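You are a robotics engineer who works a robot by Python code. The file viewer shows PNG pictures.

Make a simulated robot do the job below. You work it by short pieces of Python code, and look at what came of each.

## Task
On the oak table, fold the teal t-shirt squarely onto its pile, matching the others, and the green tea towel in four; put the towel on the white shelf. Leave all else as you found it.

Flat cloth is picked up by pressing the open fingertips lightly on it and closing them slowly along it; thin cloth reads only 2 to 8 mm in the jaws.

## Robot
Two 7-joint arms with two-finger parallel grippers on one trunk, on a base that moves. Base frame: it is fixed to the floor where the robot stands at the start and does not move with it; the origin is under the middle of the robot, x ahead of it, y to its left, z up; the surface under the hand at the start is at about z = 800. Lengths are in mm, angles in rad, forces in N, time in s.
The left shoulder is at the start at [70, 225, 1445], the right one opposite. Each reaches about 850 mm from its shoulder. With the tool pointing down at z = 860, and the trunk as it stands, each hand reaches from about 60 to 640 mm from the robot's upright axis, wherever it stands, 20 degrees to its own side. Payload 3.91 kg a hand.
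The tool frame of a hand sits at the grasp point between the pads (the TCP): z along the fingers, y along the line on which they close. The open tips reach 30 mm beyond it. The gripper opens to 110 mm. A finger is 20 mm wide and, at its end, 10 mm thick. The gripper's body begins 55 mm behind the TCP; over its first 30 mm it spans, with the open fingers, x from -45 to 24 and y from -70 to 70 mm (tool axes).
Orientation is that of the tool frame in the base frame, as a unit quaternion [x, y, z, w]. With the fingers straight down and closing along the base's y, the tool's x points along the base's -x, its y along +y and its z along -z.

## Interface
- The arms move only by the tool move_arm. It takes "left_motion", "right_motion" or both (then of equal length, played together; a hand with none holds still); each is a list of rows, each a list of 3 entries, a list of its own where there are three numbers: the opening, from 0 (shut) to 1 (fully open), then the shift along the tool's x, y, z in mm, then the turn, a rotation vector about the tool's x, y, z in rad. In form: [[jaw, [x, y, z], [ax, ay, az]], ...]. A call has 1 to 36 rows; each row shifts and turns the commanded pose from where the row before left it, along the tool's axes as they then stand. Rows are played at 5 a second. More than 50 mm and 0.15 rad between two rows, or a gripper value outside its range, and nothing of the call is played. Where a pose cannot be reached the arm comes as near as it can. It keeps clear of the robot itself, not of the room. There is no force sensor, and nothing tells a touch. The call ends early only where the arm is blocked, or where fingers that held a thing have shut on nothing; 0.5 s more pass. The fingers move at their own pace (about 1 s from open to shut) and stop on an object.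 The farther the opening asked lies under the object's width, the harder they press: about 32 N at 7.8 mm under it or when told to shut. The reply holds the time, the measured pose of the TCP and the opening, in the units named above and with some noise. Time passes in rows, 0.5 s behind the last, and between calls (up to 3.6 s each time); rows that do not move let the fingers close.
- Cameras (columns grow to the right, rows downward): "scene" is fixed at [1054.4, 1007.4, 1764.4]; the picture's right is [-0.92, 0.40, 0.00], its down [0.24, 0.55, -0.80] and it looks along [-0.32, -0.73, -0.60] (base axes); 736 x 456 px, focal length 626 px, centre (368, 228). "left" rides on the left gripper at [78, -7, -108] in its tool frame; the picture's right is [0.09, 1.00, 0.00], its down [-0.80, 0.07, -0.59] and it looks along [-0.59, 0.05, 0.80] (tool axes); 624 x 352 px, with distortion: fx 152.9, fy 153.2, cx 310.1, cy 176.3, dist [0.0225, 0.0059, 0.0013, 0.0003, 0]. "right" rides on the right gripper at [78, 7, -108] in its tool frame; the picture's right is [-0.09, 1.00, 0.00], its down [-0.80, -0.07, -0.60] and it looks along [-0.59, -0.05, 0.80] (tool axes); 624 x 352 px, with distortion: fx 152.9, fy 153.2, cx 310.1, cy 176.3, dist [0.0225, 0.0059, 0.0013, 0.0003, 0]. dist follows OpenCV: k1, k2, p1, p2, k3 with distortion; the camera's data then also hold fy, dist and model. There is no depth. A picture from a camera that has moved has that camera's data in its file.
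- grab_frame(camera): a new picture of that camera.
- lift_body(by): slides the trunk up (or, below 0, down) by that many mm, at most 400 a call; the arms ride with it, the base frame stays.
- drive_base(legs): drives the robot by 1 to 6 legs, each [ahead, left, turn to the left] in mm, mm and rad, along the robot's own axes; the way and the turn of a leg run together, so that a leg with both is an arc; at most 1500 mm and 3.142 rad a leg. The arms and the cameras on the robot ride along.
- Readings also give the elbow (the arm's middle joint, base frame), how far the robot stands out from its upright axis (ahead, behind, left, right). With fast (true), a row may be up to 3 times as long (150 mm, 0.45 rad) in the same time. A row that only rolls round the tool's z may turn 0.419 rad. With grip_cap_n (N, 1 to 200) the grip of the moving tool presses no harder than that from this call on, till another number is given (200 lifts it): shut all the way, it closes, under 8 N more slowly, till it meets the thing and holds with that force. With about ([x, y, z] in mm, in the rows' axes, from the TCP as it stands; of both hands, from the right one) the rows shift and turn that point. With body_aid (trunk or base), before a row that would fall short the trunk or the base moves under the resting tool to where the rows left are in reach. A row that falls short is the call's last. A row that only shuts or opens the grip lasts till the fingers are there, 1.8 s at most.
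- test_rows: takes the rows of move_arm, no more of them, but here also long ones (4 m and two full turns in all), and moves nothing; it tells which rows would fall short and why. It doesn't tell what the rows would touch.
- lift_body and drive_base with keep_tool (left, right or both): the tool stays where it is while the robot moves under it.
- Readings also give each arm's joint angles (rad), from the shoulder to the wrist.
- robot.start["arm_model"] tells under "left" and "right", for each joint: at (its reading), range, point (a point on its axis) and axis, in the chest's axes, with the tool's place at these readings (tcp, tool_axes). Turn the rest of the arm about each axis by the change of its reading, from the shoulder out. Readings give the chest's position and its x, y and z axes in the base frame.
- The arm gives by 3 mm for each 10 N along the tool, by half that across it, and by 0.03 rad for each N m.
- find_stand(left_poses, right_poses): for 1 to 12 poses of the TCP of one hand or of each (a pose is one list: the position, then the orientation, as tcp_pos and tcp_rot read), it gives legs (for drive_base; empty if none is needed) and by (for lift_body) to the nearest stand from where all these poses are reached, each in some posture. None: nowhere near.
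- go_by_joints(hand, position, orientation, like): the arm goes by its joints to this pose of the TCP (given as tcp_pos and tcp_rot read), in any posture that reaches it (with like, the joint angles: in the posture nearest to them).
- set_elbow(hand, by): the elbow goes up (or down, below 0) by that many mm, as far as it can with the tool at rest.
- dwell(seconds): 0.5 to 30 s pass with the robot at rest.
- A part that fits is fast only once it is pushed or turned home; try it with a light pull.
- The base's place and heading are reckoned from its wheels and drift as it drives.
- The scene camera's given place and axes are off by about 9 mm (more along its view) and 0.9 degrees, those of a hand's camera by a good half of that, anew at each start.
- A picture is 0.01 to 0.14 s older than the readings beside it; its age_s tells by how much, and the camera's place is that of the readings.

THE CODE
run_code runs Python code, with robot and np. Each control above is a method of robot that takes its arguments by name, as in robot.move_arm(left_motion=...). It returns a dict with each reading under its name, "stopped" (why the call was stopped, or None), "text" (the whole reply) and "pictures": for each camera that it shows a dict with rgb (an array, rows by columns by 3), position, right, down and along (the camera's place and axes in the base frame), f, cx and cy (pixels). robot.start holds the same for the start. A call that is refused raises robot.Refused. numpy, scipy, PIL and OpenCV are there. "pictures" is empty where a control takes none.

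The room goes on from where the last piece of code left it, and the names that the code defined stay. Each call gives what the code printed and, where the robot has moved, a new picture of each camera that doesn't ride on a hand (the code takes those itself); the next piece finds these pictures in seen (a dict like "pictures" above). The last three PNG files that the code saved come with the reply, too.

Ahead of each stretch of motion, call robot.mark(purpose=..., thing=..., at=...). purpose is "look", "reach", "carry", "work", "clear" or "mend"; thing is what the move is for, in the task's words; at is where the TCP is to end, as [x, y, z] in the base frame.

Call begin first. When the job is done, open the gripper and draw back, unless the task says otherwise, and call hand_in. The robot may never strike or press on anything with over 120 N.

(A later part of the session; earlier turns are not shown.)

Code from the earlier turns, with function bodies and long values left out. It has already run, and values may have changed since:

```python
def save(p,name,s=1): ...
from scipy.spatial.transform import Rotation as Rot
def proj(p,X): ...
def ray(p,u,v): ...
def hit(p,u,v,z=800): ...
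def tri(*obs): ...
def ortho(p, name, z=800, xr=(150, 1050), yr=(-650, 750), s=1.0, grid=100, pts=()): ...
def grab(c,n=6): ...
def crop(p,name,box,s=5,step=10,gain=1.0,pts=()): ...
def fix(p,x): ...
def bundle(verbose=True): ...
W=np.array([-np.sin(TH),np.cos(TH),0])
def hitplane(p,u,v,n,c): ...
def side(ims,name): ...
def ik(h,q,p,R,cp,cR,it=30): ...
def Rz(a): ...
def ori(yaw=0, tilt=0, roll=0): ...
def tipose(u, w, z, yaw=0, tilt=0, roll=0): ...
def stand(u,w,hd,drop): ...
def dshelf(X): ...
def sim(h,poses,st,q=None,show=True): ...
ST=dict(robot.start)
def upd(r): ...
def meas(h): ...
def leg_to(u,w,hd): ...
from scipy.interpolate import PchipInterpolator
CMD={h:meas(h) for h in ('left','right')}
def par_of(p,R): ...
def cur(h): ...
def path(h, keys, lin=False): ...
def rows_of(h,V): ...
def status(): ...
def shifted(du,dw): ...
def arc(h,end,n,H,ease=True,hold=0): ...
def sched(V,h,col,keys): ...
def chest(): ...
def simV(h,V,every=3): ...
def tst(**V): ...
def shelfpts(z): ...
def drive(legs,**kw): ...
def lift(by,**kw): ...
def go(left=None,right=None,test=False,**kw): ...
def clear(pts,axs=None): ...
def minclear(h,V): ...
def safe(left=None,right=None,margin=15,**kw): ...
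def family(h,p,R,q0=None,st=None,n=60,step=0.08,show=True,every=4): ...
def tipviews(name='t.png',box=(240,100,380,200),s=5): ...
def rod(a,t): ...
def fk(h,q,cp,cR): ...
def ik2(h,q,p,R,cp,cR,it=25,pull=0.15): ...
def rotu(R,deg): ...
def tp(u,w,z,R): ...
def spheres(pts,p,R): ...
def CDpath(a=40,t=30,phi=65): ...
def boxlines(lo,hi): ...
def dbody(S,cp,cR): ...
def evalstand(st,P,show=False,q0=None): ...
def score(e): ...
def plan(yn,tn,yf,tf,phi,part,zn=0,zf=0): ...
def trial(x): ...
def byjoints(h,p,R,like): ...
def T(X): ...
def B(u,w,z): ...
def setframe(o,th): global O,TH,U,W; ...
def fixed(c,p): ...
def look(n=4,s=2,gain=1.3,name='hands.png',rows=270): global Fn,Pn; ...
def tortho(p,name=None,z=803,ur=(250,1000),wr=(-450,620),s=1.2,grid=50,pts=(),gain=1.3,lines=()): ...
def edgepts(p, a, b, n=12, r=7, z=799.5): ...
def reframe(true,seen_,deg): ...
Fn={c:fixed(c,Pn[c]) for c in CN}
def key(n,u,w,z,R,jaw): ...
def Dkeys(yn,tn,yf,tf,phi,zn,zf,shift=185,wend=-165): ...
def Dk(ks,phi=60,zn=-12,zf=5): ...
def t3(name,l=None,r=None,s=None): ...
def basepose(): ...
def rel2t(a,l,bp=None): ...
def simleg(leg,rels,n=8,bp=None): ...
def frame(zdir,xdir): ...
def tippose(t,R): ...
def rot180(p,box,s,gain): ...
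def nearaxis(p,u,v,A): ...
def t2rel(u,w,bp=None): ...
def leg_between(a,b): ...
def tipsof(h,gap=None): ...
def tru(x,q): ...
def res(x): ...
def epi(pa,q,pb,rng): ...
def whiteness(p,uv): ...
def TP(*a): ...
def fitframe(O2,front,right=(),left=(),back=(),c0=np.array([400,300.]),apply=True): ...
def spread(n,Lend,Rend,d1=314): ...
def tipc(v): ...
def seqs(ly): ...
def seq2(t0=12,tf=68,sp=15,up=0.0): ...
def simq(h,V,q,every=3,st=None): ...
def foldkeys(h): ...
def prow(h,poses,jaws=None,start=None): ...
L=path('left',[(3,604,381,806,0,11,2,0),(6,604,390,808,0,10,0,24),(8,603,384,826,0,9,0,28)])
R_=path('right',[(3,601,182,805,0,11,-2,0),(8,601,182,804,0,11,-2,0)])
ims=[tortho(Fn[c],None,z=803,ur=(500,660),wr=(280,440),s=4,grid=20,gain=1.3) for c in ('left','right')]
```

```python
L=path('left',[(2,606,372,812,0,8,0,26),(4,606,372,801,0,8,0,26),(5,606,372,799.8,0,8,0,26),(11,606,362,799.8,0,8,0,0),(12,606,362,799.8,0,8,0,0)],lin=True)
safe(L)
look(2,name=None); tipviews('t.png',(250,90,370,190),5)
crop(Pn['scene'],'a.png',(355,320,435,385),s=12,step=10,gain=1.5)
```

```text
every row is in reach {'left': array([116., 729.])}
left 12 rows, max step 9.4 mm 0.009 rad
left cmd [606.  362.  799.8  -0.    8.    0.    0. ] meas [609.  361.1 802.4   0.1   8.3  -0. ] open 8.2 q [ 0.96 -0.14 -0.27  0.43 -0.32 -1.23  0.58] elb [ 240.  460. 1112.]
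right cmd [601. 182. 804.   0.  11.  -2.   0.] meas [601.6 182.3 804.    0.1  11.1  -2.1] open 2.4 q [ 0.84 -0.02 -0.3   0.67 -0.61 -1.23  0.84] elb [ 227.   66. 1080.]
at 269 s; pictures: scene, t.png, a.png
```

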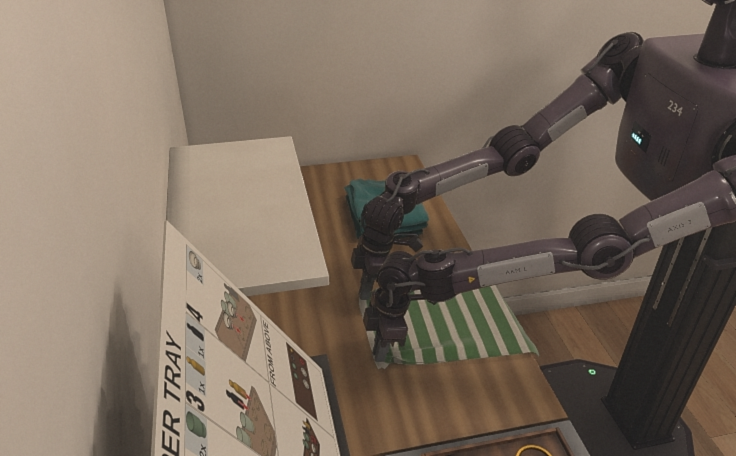

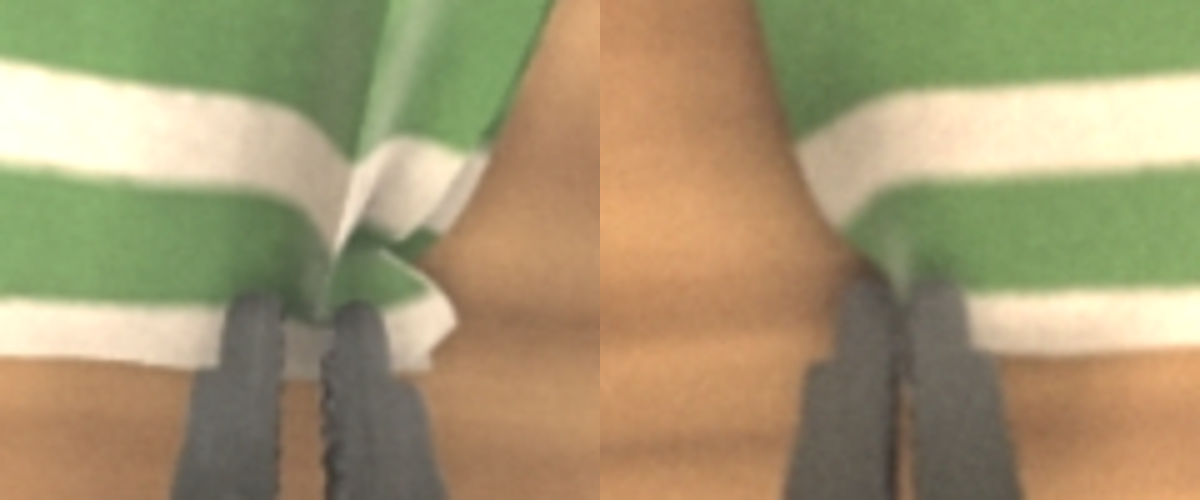

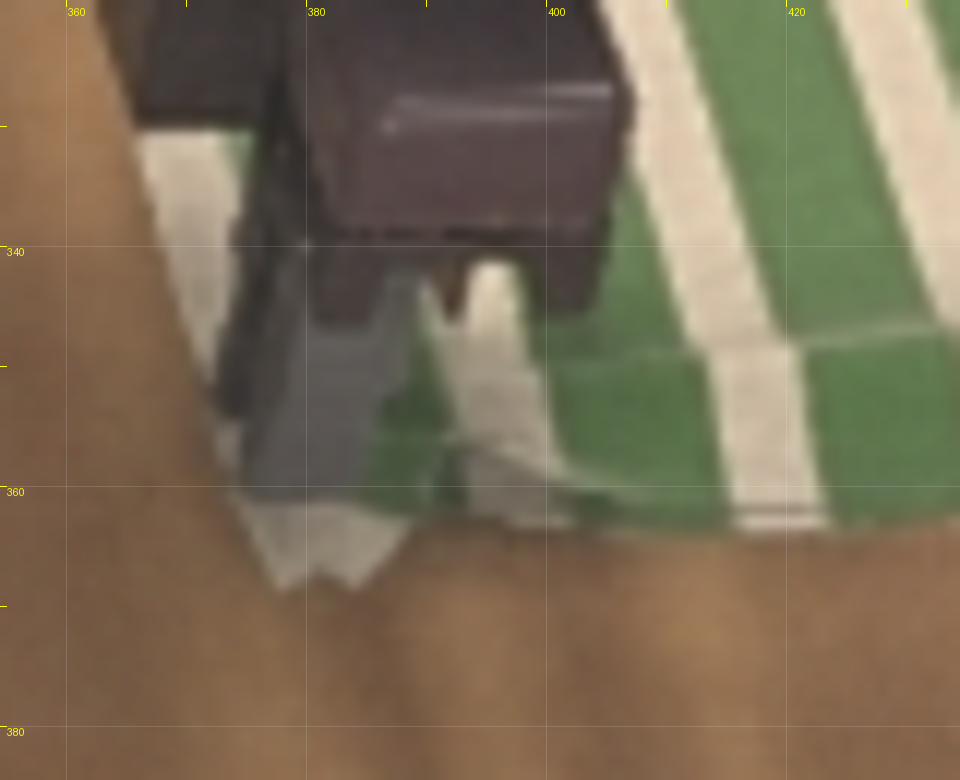

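```python
L=path('left',[(1,606,362,806,0,9,0,0),(4,583,362,835,0,15,0,0)])
R_=path('right',[(1,601,182,808,0,11,-2,0),(4,578,182,836,0,15,-1,0)])
robot.mark(purpose='work',thing='green tea towel',at=B(275,362,840).tolist())
safe(L,R_)
look(2,gain=1.2)
crop(Pn['scene'],'a.png',(345,260,555,400),s=6,step=10,gain=1.5)
```

```text
every row is in reach {'left': array([123., 729.]), 'right': array([133., 419.])}
left 4 rows, max step 17.5 mm 0.044 rad
right 4 rows, max step 17.8 mm 0.037 rad
left cmd [583. 362. 835.  -0.  15.  -0.   0.] meas [583.1 361.7 835.1   0.1  15.4   0. ] open 8.2 q [ 0.67 -0.05 -0.3   1.01 -0.42 -1.39  0.71] elb [ 187.  484. 1043.]
right cmd [578. 182. 836.  -0.  15.  -1.   0.] meas [579.1 182.5 836.9   0.3  15.3  -1.1] open 2.4 q [ 0.67  0.02 -0.26  1.03 -0.72 -1.37  0.96] elb [ 192.   55. 1044.]
at 270 s; pictures: scene, hands.png, a.png
```

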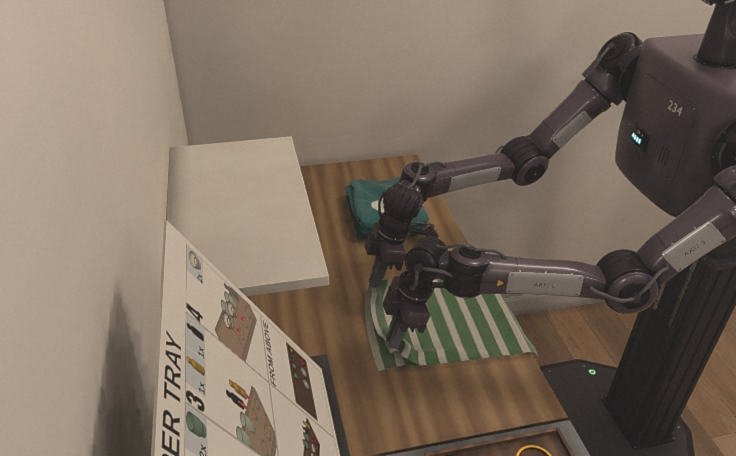

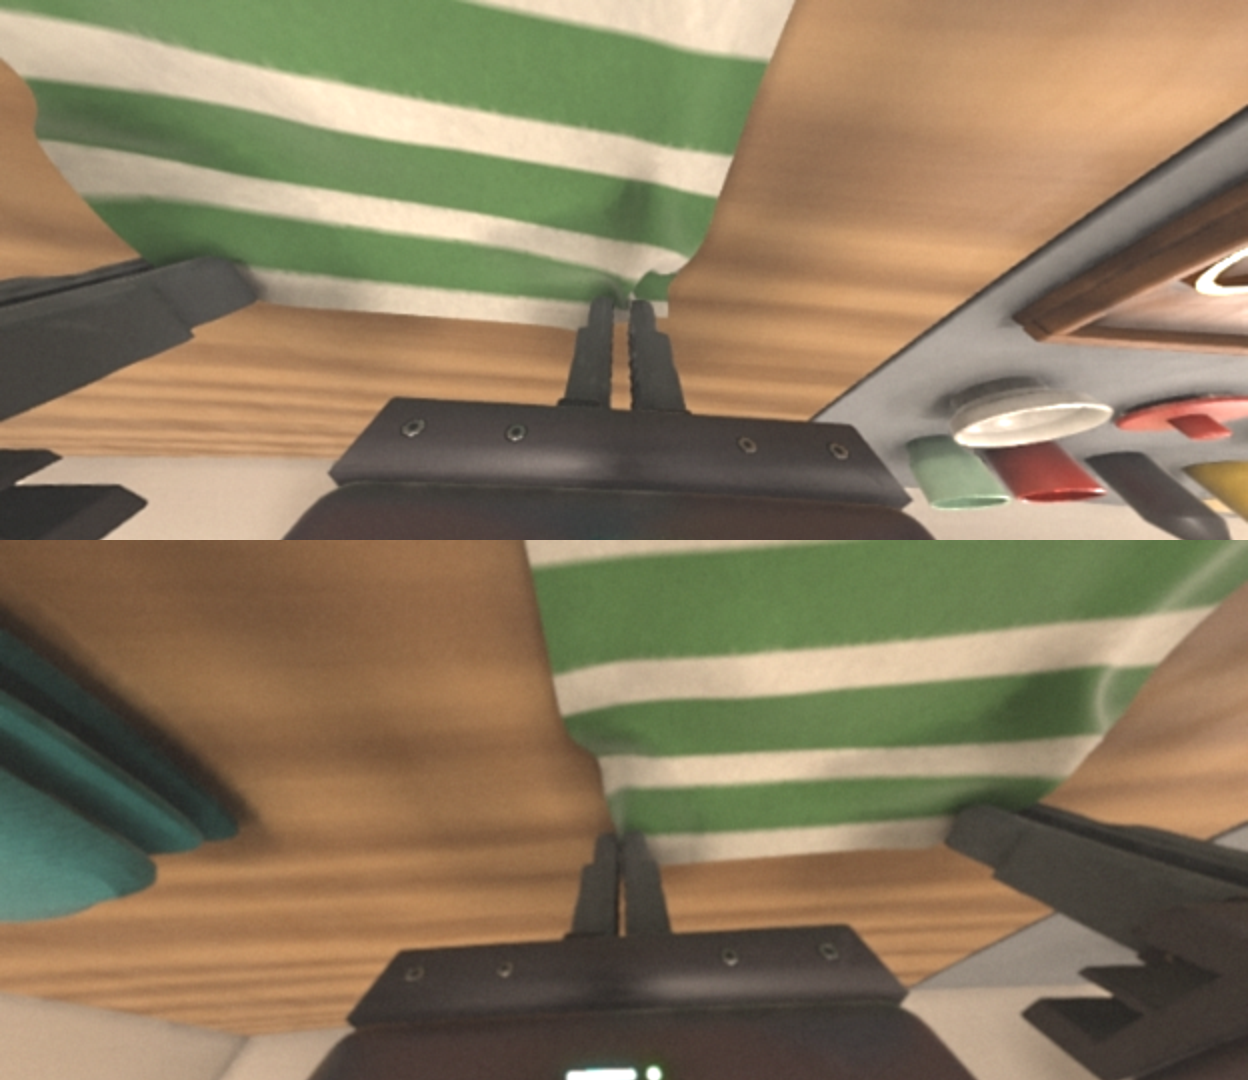

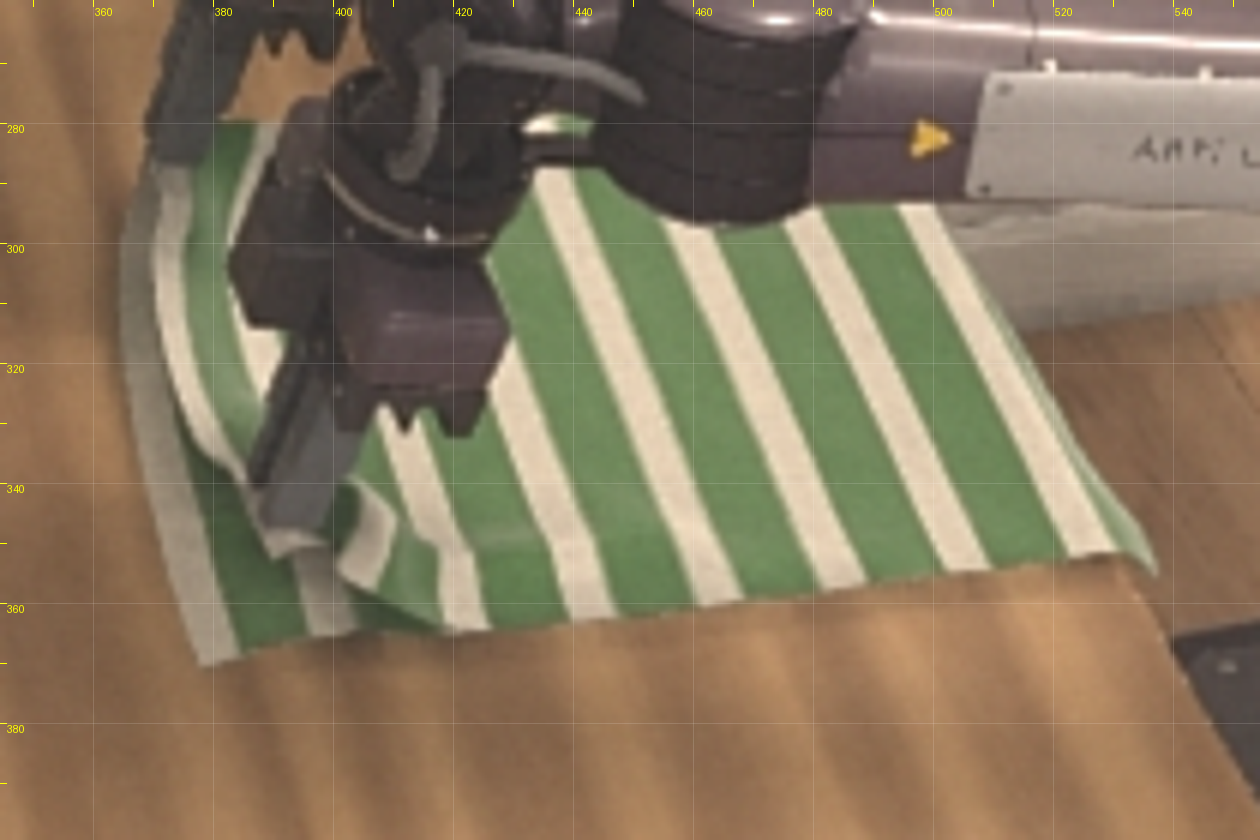

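```python
L=path('left',[(3,604,364,806,0,9,0,0),(6,604,374,807,0,9,0,26),(9,604,384,835,12,10,0,44),(13,606,392,842,45,12,0,64)])
R_=path('right',[(3,599,182,805,0,11,-2,0),(13,599,182,804,0,11,-2,0)])
robot.mark(purpose='mend',thing='green tea towel',at=B(606,392,830).tolist())
safe(L,R_)
look(3,name=None)
crop(Pn['scene'],'a.png',(345,310,445,390),s=11,step=10,gain=1.5)
ims=[tortho(Fn[c],None,z=802,ur=(500,660),wr=(280,440),s=4,grid=20,gain=1.3) for c in ('left','right')]
side(ims,'b.png')
```

```text
every row is in reach {'left': array([105., 727.]), 'right': array([137., 419.])}
left 13 rows, max step 18.3 mm 0.178 rad
right 13 rows, max step 17.1 mm 0.032 rad
left cmd [606. 392. 842.  45.  12.  -0.  64.] meas [607.6 390.7 842.2  45.   12.    0.1] open 64.2 q [ 0.87 -0.12 -0.35  0.7   0.03 -1.45  1.07] elb [ 224.  462. 1088.]
right cmd [599. 182. 804.   0.  11.  -2.   0.] meas [600.7 182.7 805.2  -0.   11.4  -1.9] open 2.4 q [ 0.83 -0.01 -0.3   0.7  -0.62 -1.24  0.85] elb [ 224.   66. 1077.]
at 273 s; pictures: scene, a.png, b.png
```

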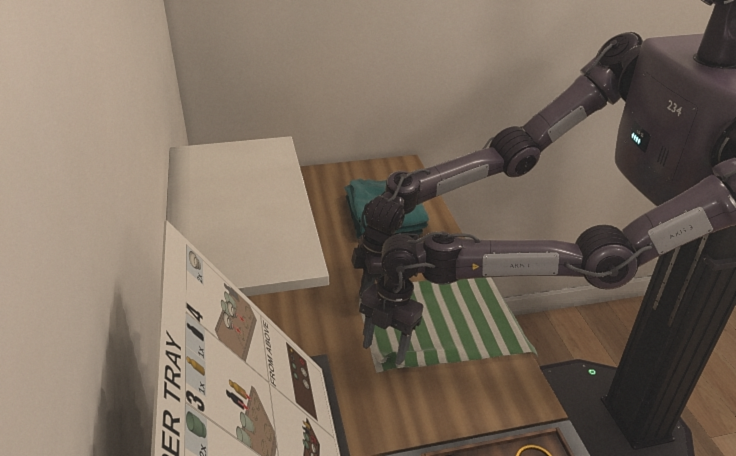

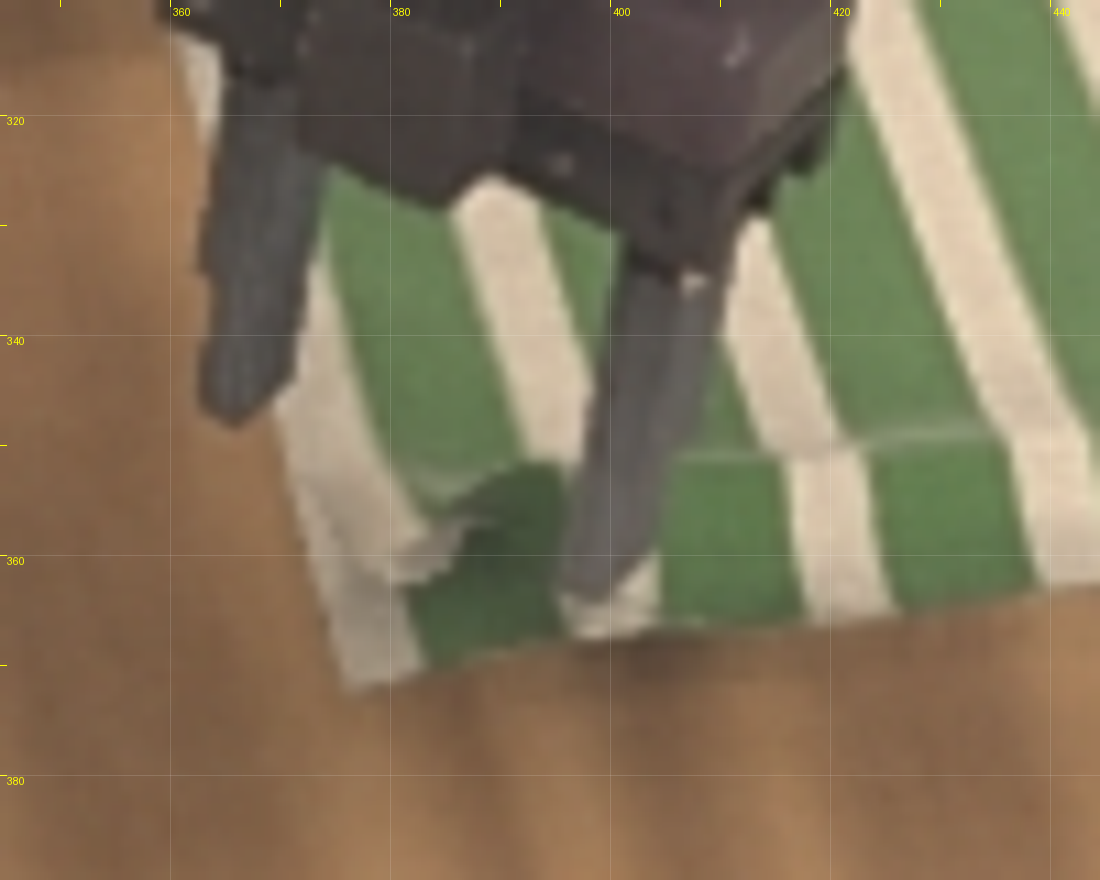

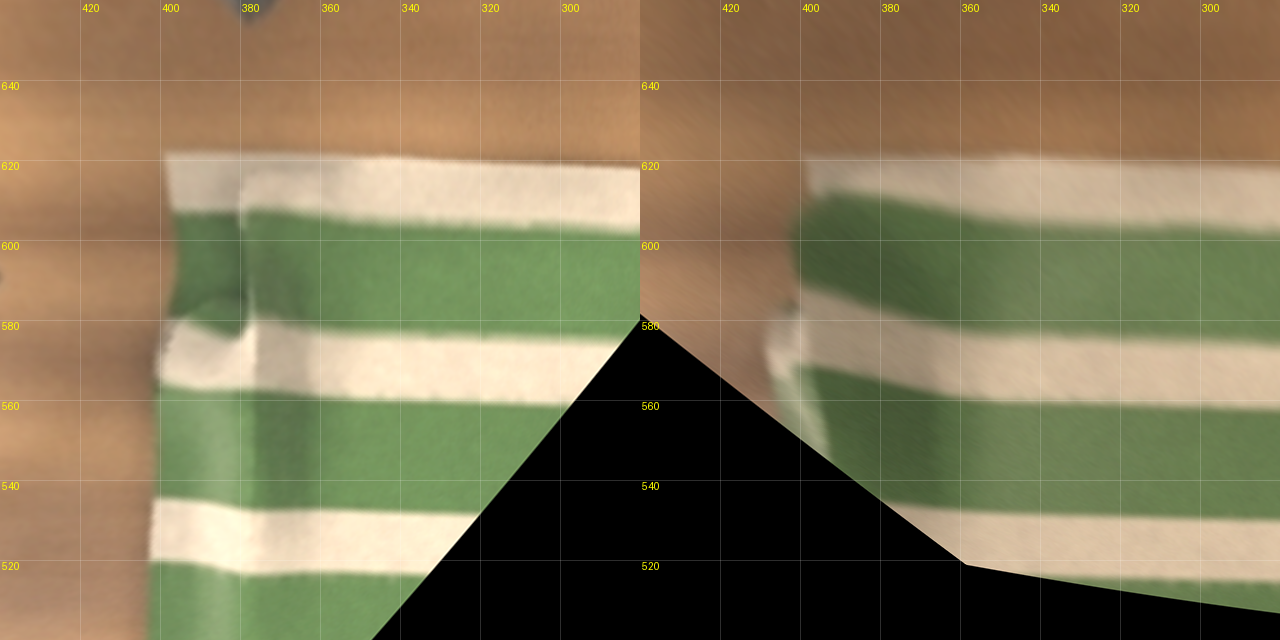

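```python
crop(Pn['left'],'a.png',(255,60,375,170),s=9,step=10,gain=1.5)
crop(Pn['right'],'b.png',(430,95,540,175),s=9,step=10,gain=1.7)
crop(Pn['scene'],'c.png',(368,340,412,378),s=22,step=5,gain=1.8)
```

```text
at 273 s; pictures: a.png, b.png, c.png
```

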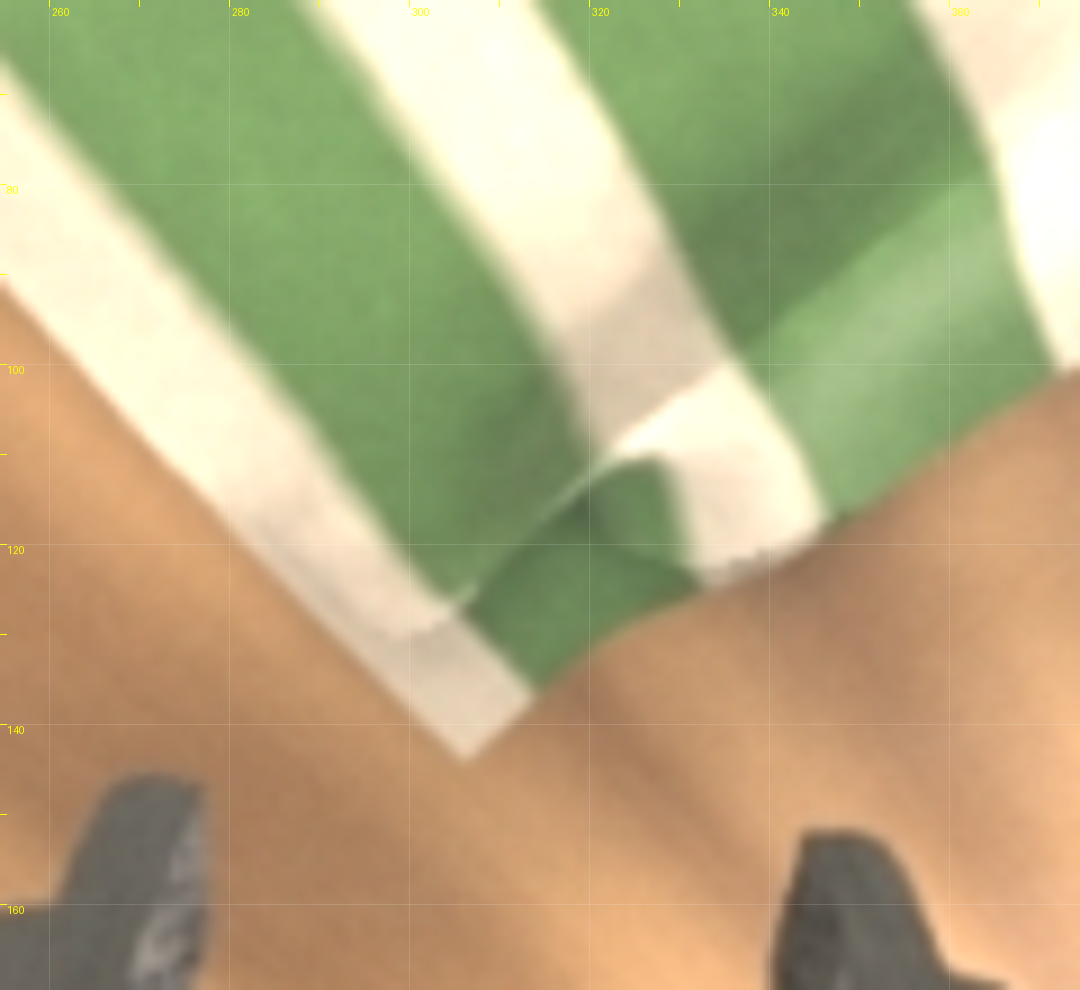

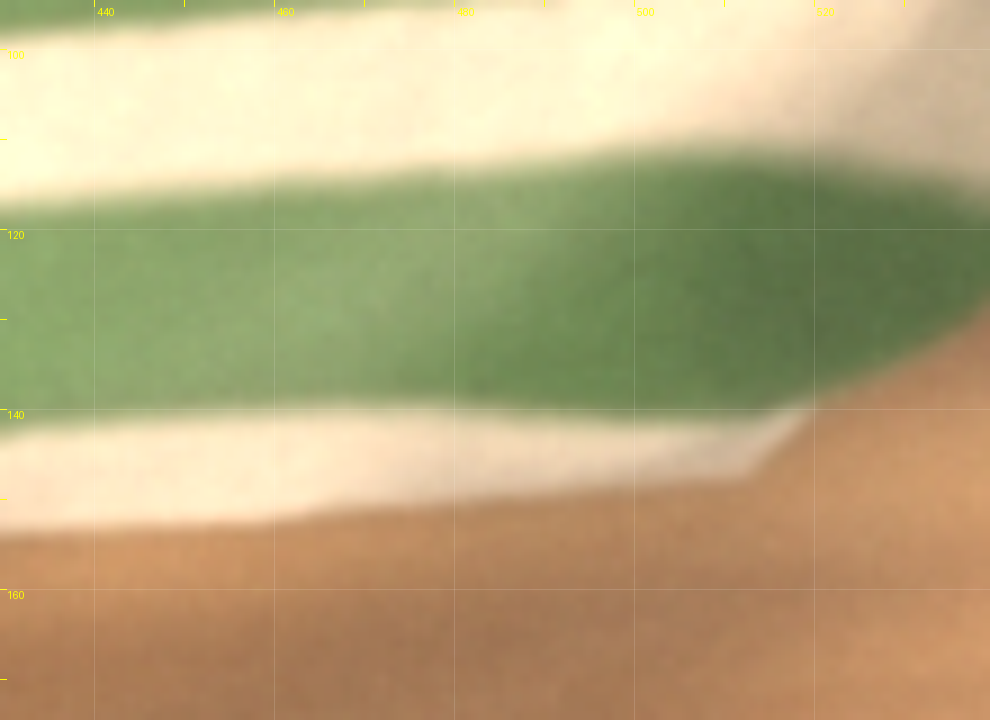

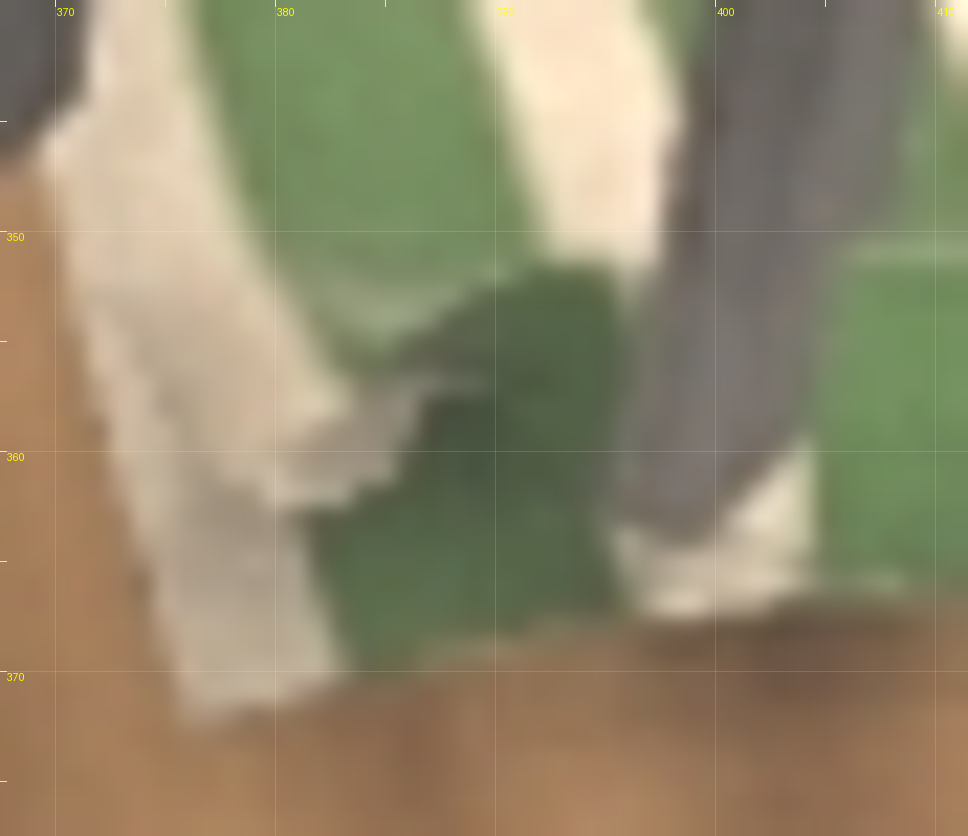

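```python
L=path('left',[(2,609,388.5,815,45,12,0,63),(4,609,388.5,801,45,12,0,63),(5,609,388.5,797.9,45,12,0,63)])
robot.mark(purpose='mend',thing='green tea towel',at=tipose(*L[-1,:6])[0].tolist())
safe(L)
look(2,name=None)
crop(Pn['left'],'a.png',(245,80,385,190),s=7,step=10,gain=1.5)
```

```text
every row is in reach {'left': array([110., 723.])}
left 5 rows, max step 15.7 mm 0.000 rad
left cmd [609.  388.5 797.9  45.   12.   -0.   63. ] meas [611.9 387.  799.9  44.9  12.    0. ] open 64.0 q [ 0.97 -0.18 -0.34  0.39  0.04 -1.26  1.08] elb [ 239.  446. 1115.]
right cmd [599. 182. 804.   0.  11.  -2.   0.] meas [599.9 182.5 805.5  -0.   11.4  -1.9] open 2.4 q [ 0.83 -0.01 -0.3   0.7  -0.62 -1.24  0.85] elb [ 224.   66. 1077.]
at 275 s; pictures: scene, a.png
```

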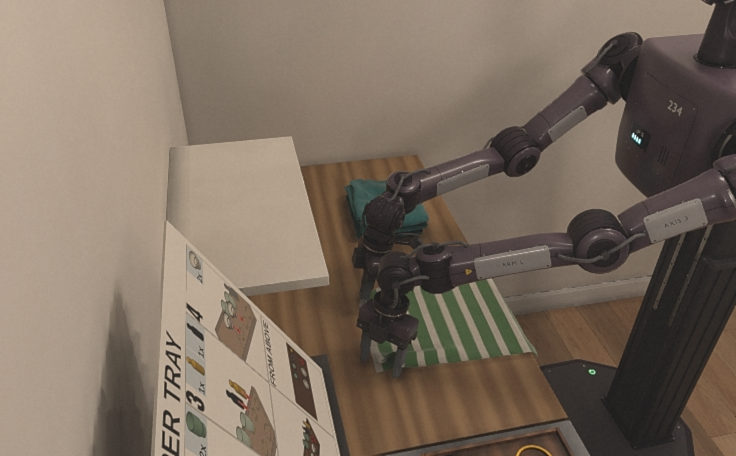

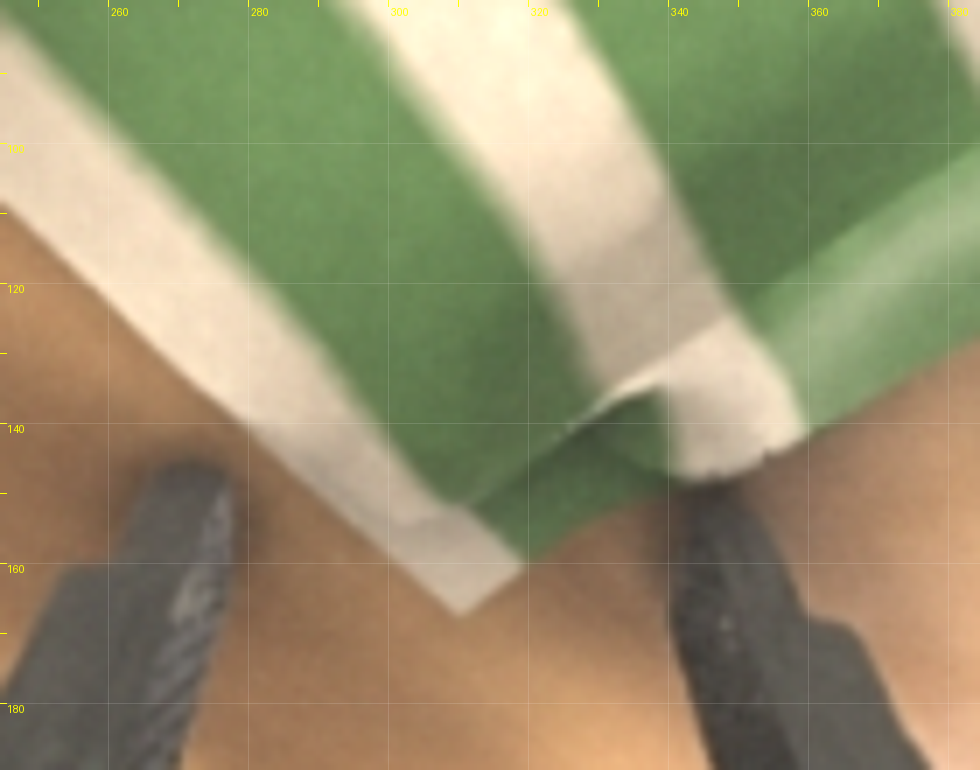

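```python
L=path('left',[(9,595,374.5,798,45,12,0,0),(11,595,374.5,798.2,45,12,0,0)],lin=True)
safe(L)
look(2,name=None)
crop(Pn['left'],'b.png',(245,80,385,190),s=7,step=10,gain=1.5)
L=path('left',[(1,595,374.5,806,45,12,0,0),(4,578,376,838,42,16,0,0)])
R_=path('right',[(1,599,182,808,0,11,-2,0),(4,578,183,834,0,15,-1,0)])
robot.mark(purpose='work',thing='green tea towel',at=B(275,372,840).tolist())
safe(L,R_)
look(2,gain=1.2)
crop(Pn['scene'],'a.png',(345,260,555,400),s=6,step=10,gain=1.5)
```

```text
every row is in reach {'left': array([125., 709.])}
left 11 rows, max step 2.2 mm 0.000 rad
left cmd [595.  374.5 798.2  45.   12.   -0.    0. ] meas [598.2 373.8 799.9  45.   12.3   0.2] open 2.9 q [ 0.86 -0.17 -0.38  0.57  0.07 -1.33  1.09] elb [ 222.  448. 1089.]
right cmd [599. 182. 804.   0.  11.  -2.   0.] meas [600.5 182.9 805.4  -0.   11.4  -1.9] open 2.4 q [ 0.83 -0.01 -0.3   0.7  -0.62 -1.24  0.85] elb [ 224.   66. 1077.]
every row is in reach {'left': array([130., 702.]), 'right': array([135., 419.])}
left 4 rows, max step 15.5 mm 0.045 rad
right 4 rows, max step 16.3 mm 0.037 rad
left cmd [578. 376. 838.  42.  16.   0.   0.] meas [578.5 375.5 838.5  42.2  16.    0.2] open 2.9 q [ 0.71 -0.08 -0.48  0.96  0.09 -1.51  1.07] elb [ 195.  473. 1052.]
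right cmd [578. 183. 834.  -0.  15.  -1.   0.] meas [578.7 183.6 835.6   0.3  15.1  -1. ] open 2.4 q [ 0.69  0.02 -0.28  1.02 -0.76 -1.36  1.  ] elb [ 196.   54. 1046.]
at 279 s; pictures: scene, b.png, hands.png, a.png
```

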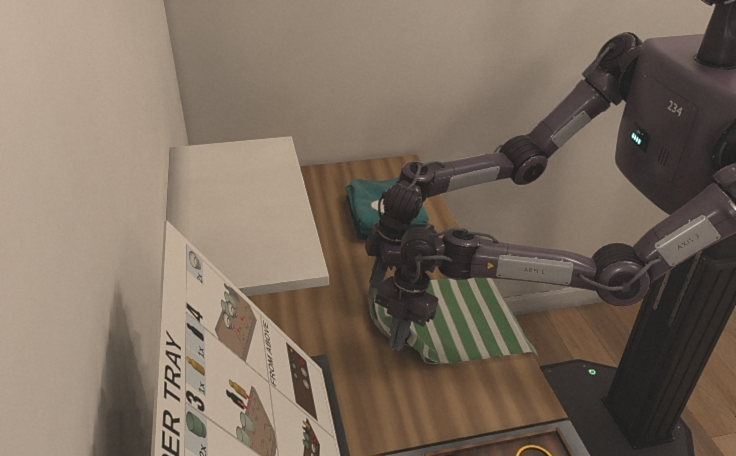

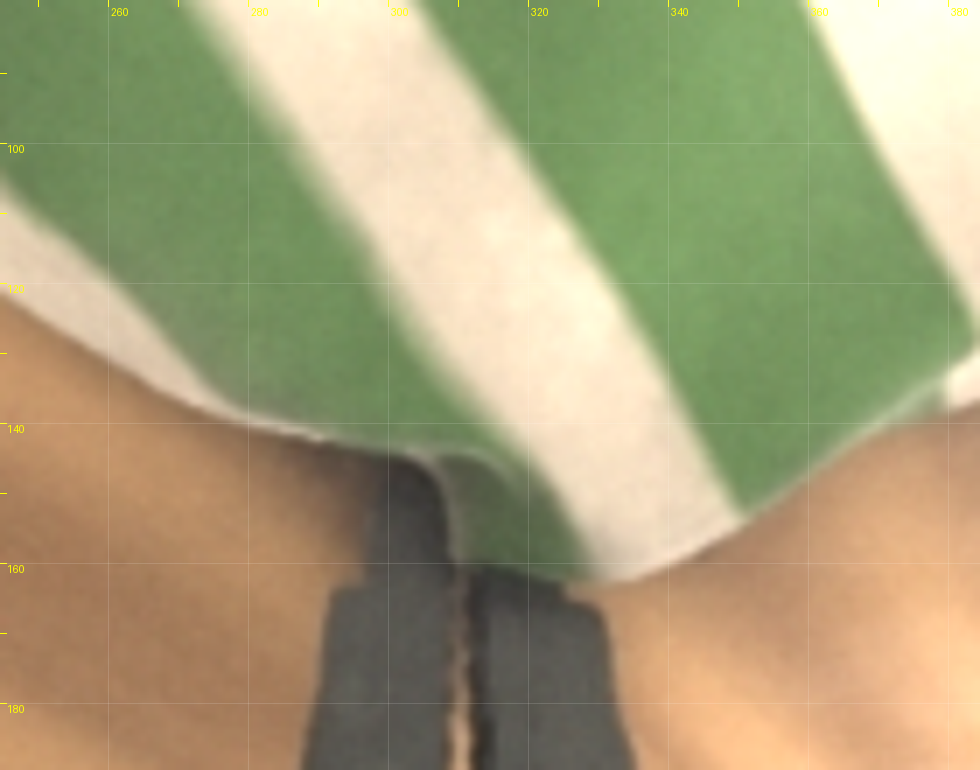

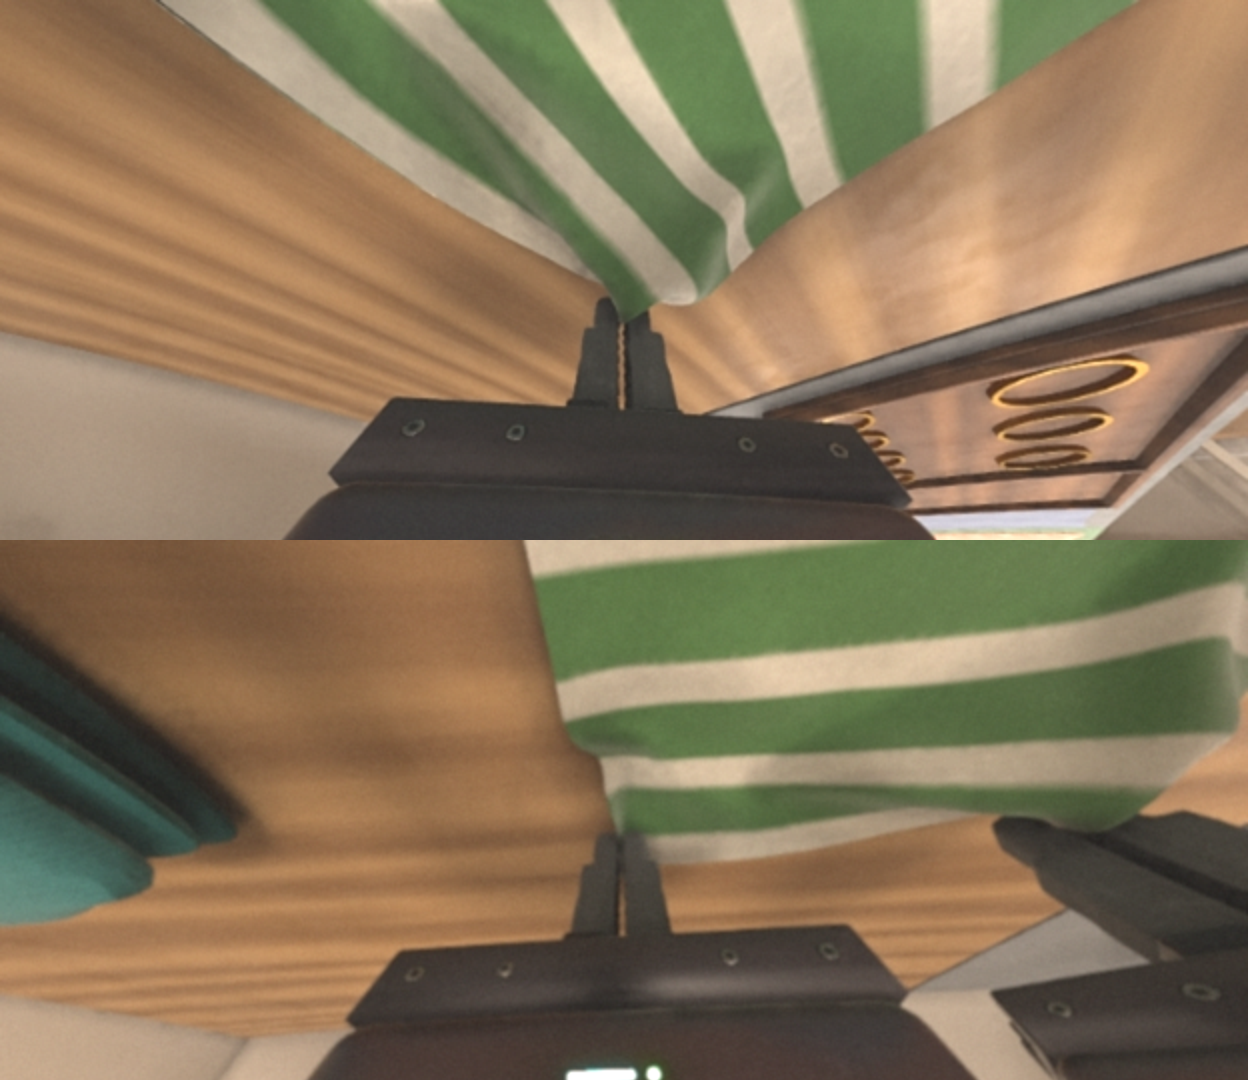

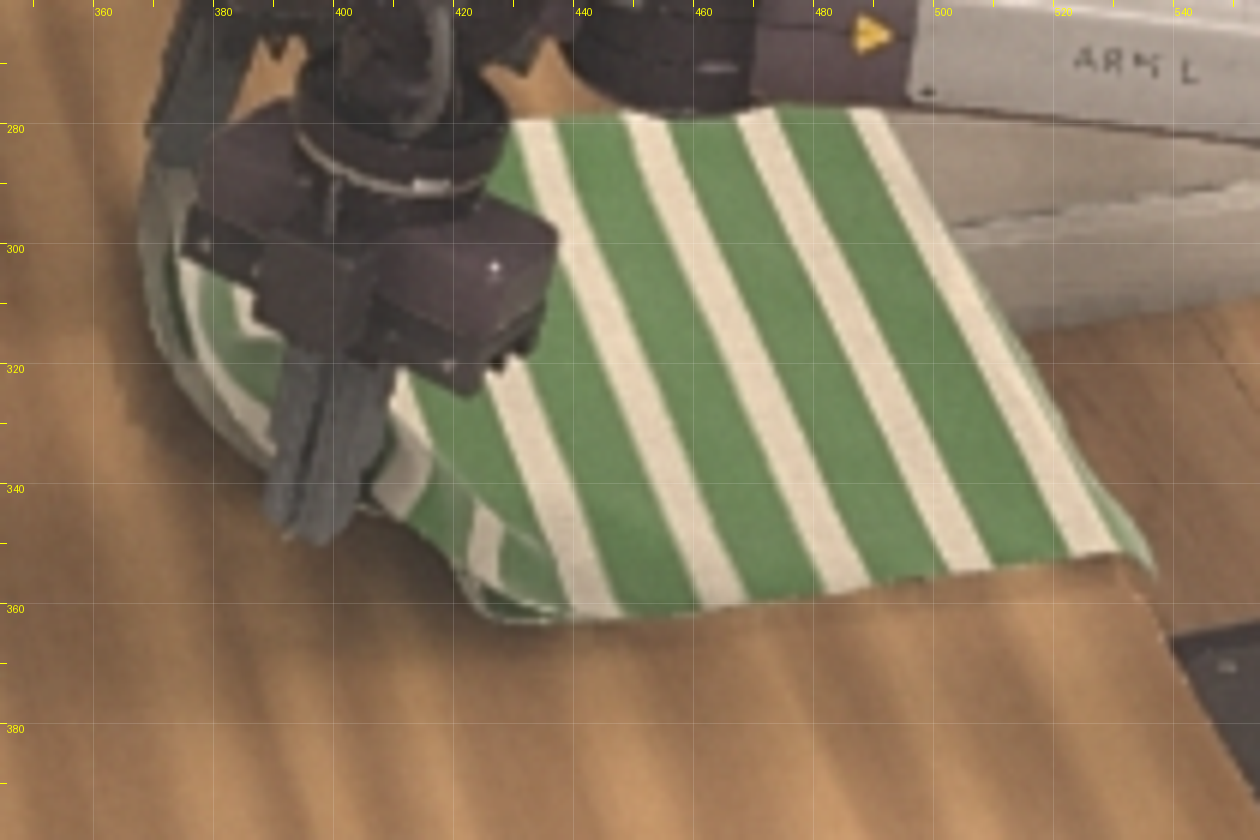

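```python
for q in ((522,351.8),(530,351.5),(486,277.5),(492,278),(502,354.5),(467.5,278.5),(537,355)): print(q,T(hit(Fn['scene'],*q,804 if q[1]>300 else 812)).round(1))
def flip(h,keys,R0):
    # keys: row,u,w,z,angle about w ; returns parameter rows
    c=cur(h); K=np.array([[0,c[0],c[1],c[2],0]]+keys,float); t=np.arange(1,int(K[-1,0])+1); V=PchipInterpolator(K[:,0],K[:,1:])(t); out=[]
    for u,w,z,a in V:
        R=Rot.from_rotvec(-W*np.radians(a)).as_matrix()@R0
        pr=par_of(np.zeros(3),R); out.append([u,w,z,pr[3],pr[4],pr[5],0])
    return np.array(out)
L=flip('left',[[4,520,377,892,10],[8,455,378,945,24],[13,365,379,895,42],[16,322,380,848,52]],CMD['left'][1])
R_=flip('right',[[4,516,184,892,10],[8,450,184,947,24],[13,360,185,895,42],[16,316,185,848,52]],CMD['right'][1])
print(L[[7,-1]].round(),R_[[7,-1]].round())
print(tst(left=L,right=R_)); go(L,R_,test=True)
simq('left',L,ST['left_joint angles'],4); simq('right',R_,ST['right_joint angles'],4)
S_=seq2()
print(robot.test_rows(**{h+'_motion':prow(h,[tipose(*v[:6]) for v in V]+S_[h][6:]) for h,V in (('left',L),('right',R_))})['text'])
```

```text
(522, 351.8) [314.3 410.3 804. ]
(530, 351.5) [297.7 412.9 804. ]
(486, 277.5) [306. 184. 812.]
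(492, 278) [292.8 188.5 812. ]
(502, 354.5) [357.9 408.7 804. ]
(467.5, 278.5) [349.9 178.6 812. ]
(537, 355) [287.6 424.8 804. ]
[[455. 378. 945.  50.  33.  19.   0.]
 [322. 380. 848.  71.  47.  51.   0.]] [[450. 184. 947.  -0.  39.  -1.   0.]
 [316. 185. 848.   0.  67.  -1.   0.]]
every row is in reach
left 16 rows, max step 24.5 mm 0.064 rad
right 16 rows, max step 25.1 mm 0.064 rad
every row is in reach
4 q [ 0.5   0.12 -0.63  1.52  0.16 -1.64  1.15] err 0 m 0.21 elb [ 146.  527. 1010.] j5 [ 376.  368. 1071.] [218. 703.]
8 q [ 0.47  0.43 -0.9   1.96  0.25 -1.67  1.4 ] err 0 m 0.18 elb [ 125.  614. 1022.] j5 [ 281.  386. 1092.] [309. 704.]
12 q [ 1.02  0.72 -1.81  2.16  0.21 -1.6   2.25] err 0 m 0.25 elb [ 188.  687. 1136.] j5 [ 204.  412. 1058.] [421. 705.]
16 q [ 1.35  0.26 -2.54  2.04  0.24 -1.82  2.97] err 0 m 0.03 elb [ 270.  572. 1183.] j5 [155. 398. 988.] [406. 706.]
4 q [ 0.41  0.05 -0.24  1.57 -0.91 -1.5   1.16] err 0 m 0.15 elb [131.  43. 997.] j5 [ 394.  112. 1086.] [231. 410.]
8 q [ 0.23  0.28 -0.39  2.04 -0.88 -1.48  1.36] err 0 m 0.37 elb [ 78. -22. 986.] j5 [ 296.  107. 1118.] [323. 345.]
12 q [ 1.36  0.77 -2.12  2.25 -0.08 -1.38  2.04] err 0 m 0.27 elb [ 216. -142. 1206.] j5 [ 209.  115. 1082.] [434. 225.]
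16 q [ 1.38  0.25 -2.53  2.09 -0.41 -1.79  2.9 ] err 0 m 0.03 elb [ 280.   -9. 1193.] j5 [ 156.  164. 1002.] [390. 358.]
left hand would fall short: row 17, 18, 19, 20, 21 (row 17: joint 3, 6 at its end (1 is at the shoulder); short by 39.0 mm and 0.541 rad; another posture of the arm reaches the last pose; with body_aid the robot looks for a place from which the rows are in reach)
at 279 s; pictures: scene
```

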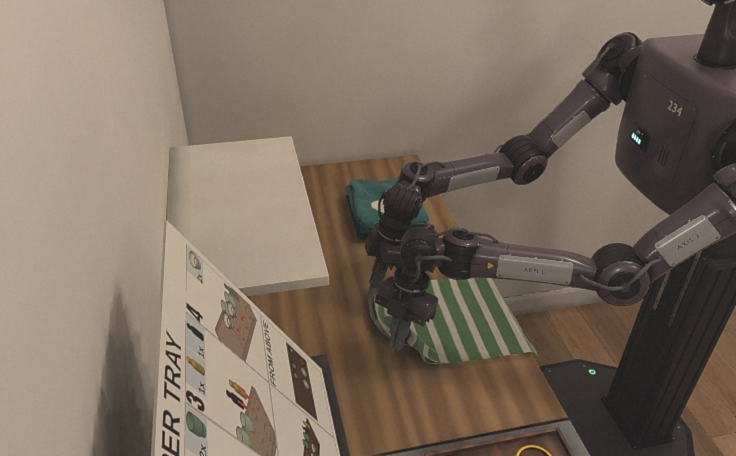

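```python
for yy in ((25,8,0,0),(30,18,12,10),(34,26,22,20)):
    L=path('left',[(4,520,377,892,yy[0],25,0,0),(8,455,378,945,yy[1],39,0,0),(13,365,379,895,yy[2],57,yy[2],0),(16,322,380,848,yy[3],67,yy[3],0)])
    print(yy,robot.test_rows(**{h+'_motion':prow(h,[tipose(*v[:6]) for v in V]+S_[h][6:]) for h,V in (('left',L),('right',R_))})['text'][:150], max(np.linalg.norm(r[2]) for r in rows_of('left',L)[0]))
```

```text
(25, 8, 0, 0) every row is in reach 0.10456097876728106
(30, 18, 12, 10) every row is in reach 0.10083229342412248
(34, 26, 22, 20) every row is in reach 0.13889560652281885
at 279 s; pictures: scene
```

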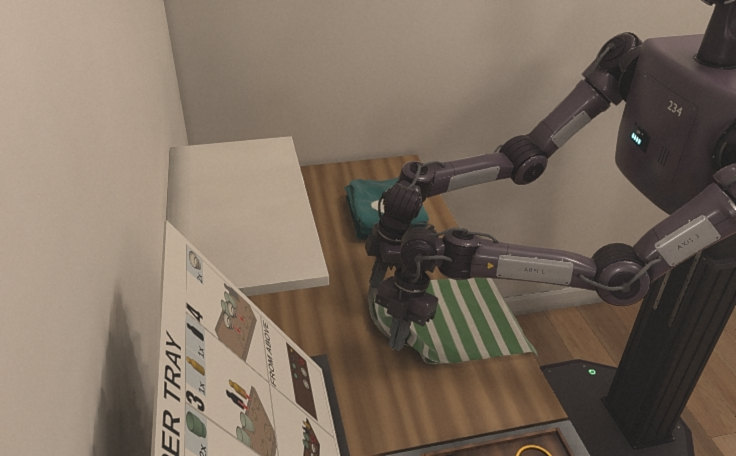

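```python
LF=path('left',[(4,520,377,892,30,25,0,0),(8,455,378,945,18,39,0,0),(13,365,379,895,12,57,12,0),(16,322,380,848,10,67,10,0)]); RF=R_.copy()
go(LF[:7],RF[:7])
look(2,gain=1.2)
crop(Pn['scene'],'a.png',(375,230,565,380),s=6,step=10,gain=1.5)
```

```text
left 7 rows, max step 24.7 mm 0.085 rad
right 7 rows, max step 25.1 mm 0.064 rad
left cmd [471.9 377.8 939.2  20.3  35.3   0.    0. ] meas [472.8 377.9 938.6  20.4  35.4   0. ] open 2.9 q [ 0.44  0.33 -0.75  1.88 -0.07 -1.68  1.14] elb [ 121.  588. 1011.]
right cmd [467.  184.  941.1  -0.   35.4  -1.    0. ] meas [467.7 183.6 941.4  -0.1  35.4  -1.2] open 2.4 q [ 0.23  0.16 -0.3   1.96 -0.86 -1.52  1.2 ] elb [ 78.  13. 981.]
at 281 s; pictures: scene, hands.png, a.png
```

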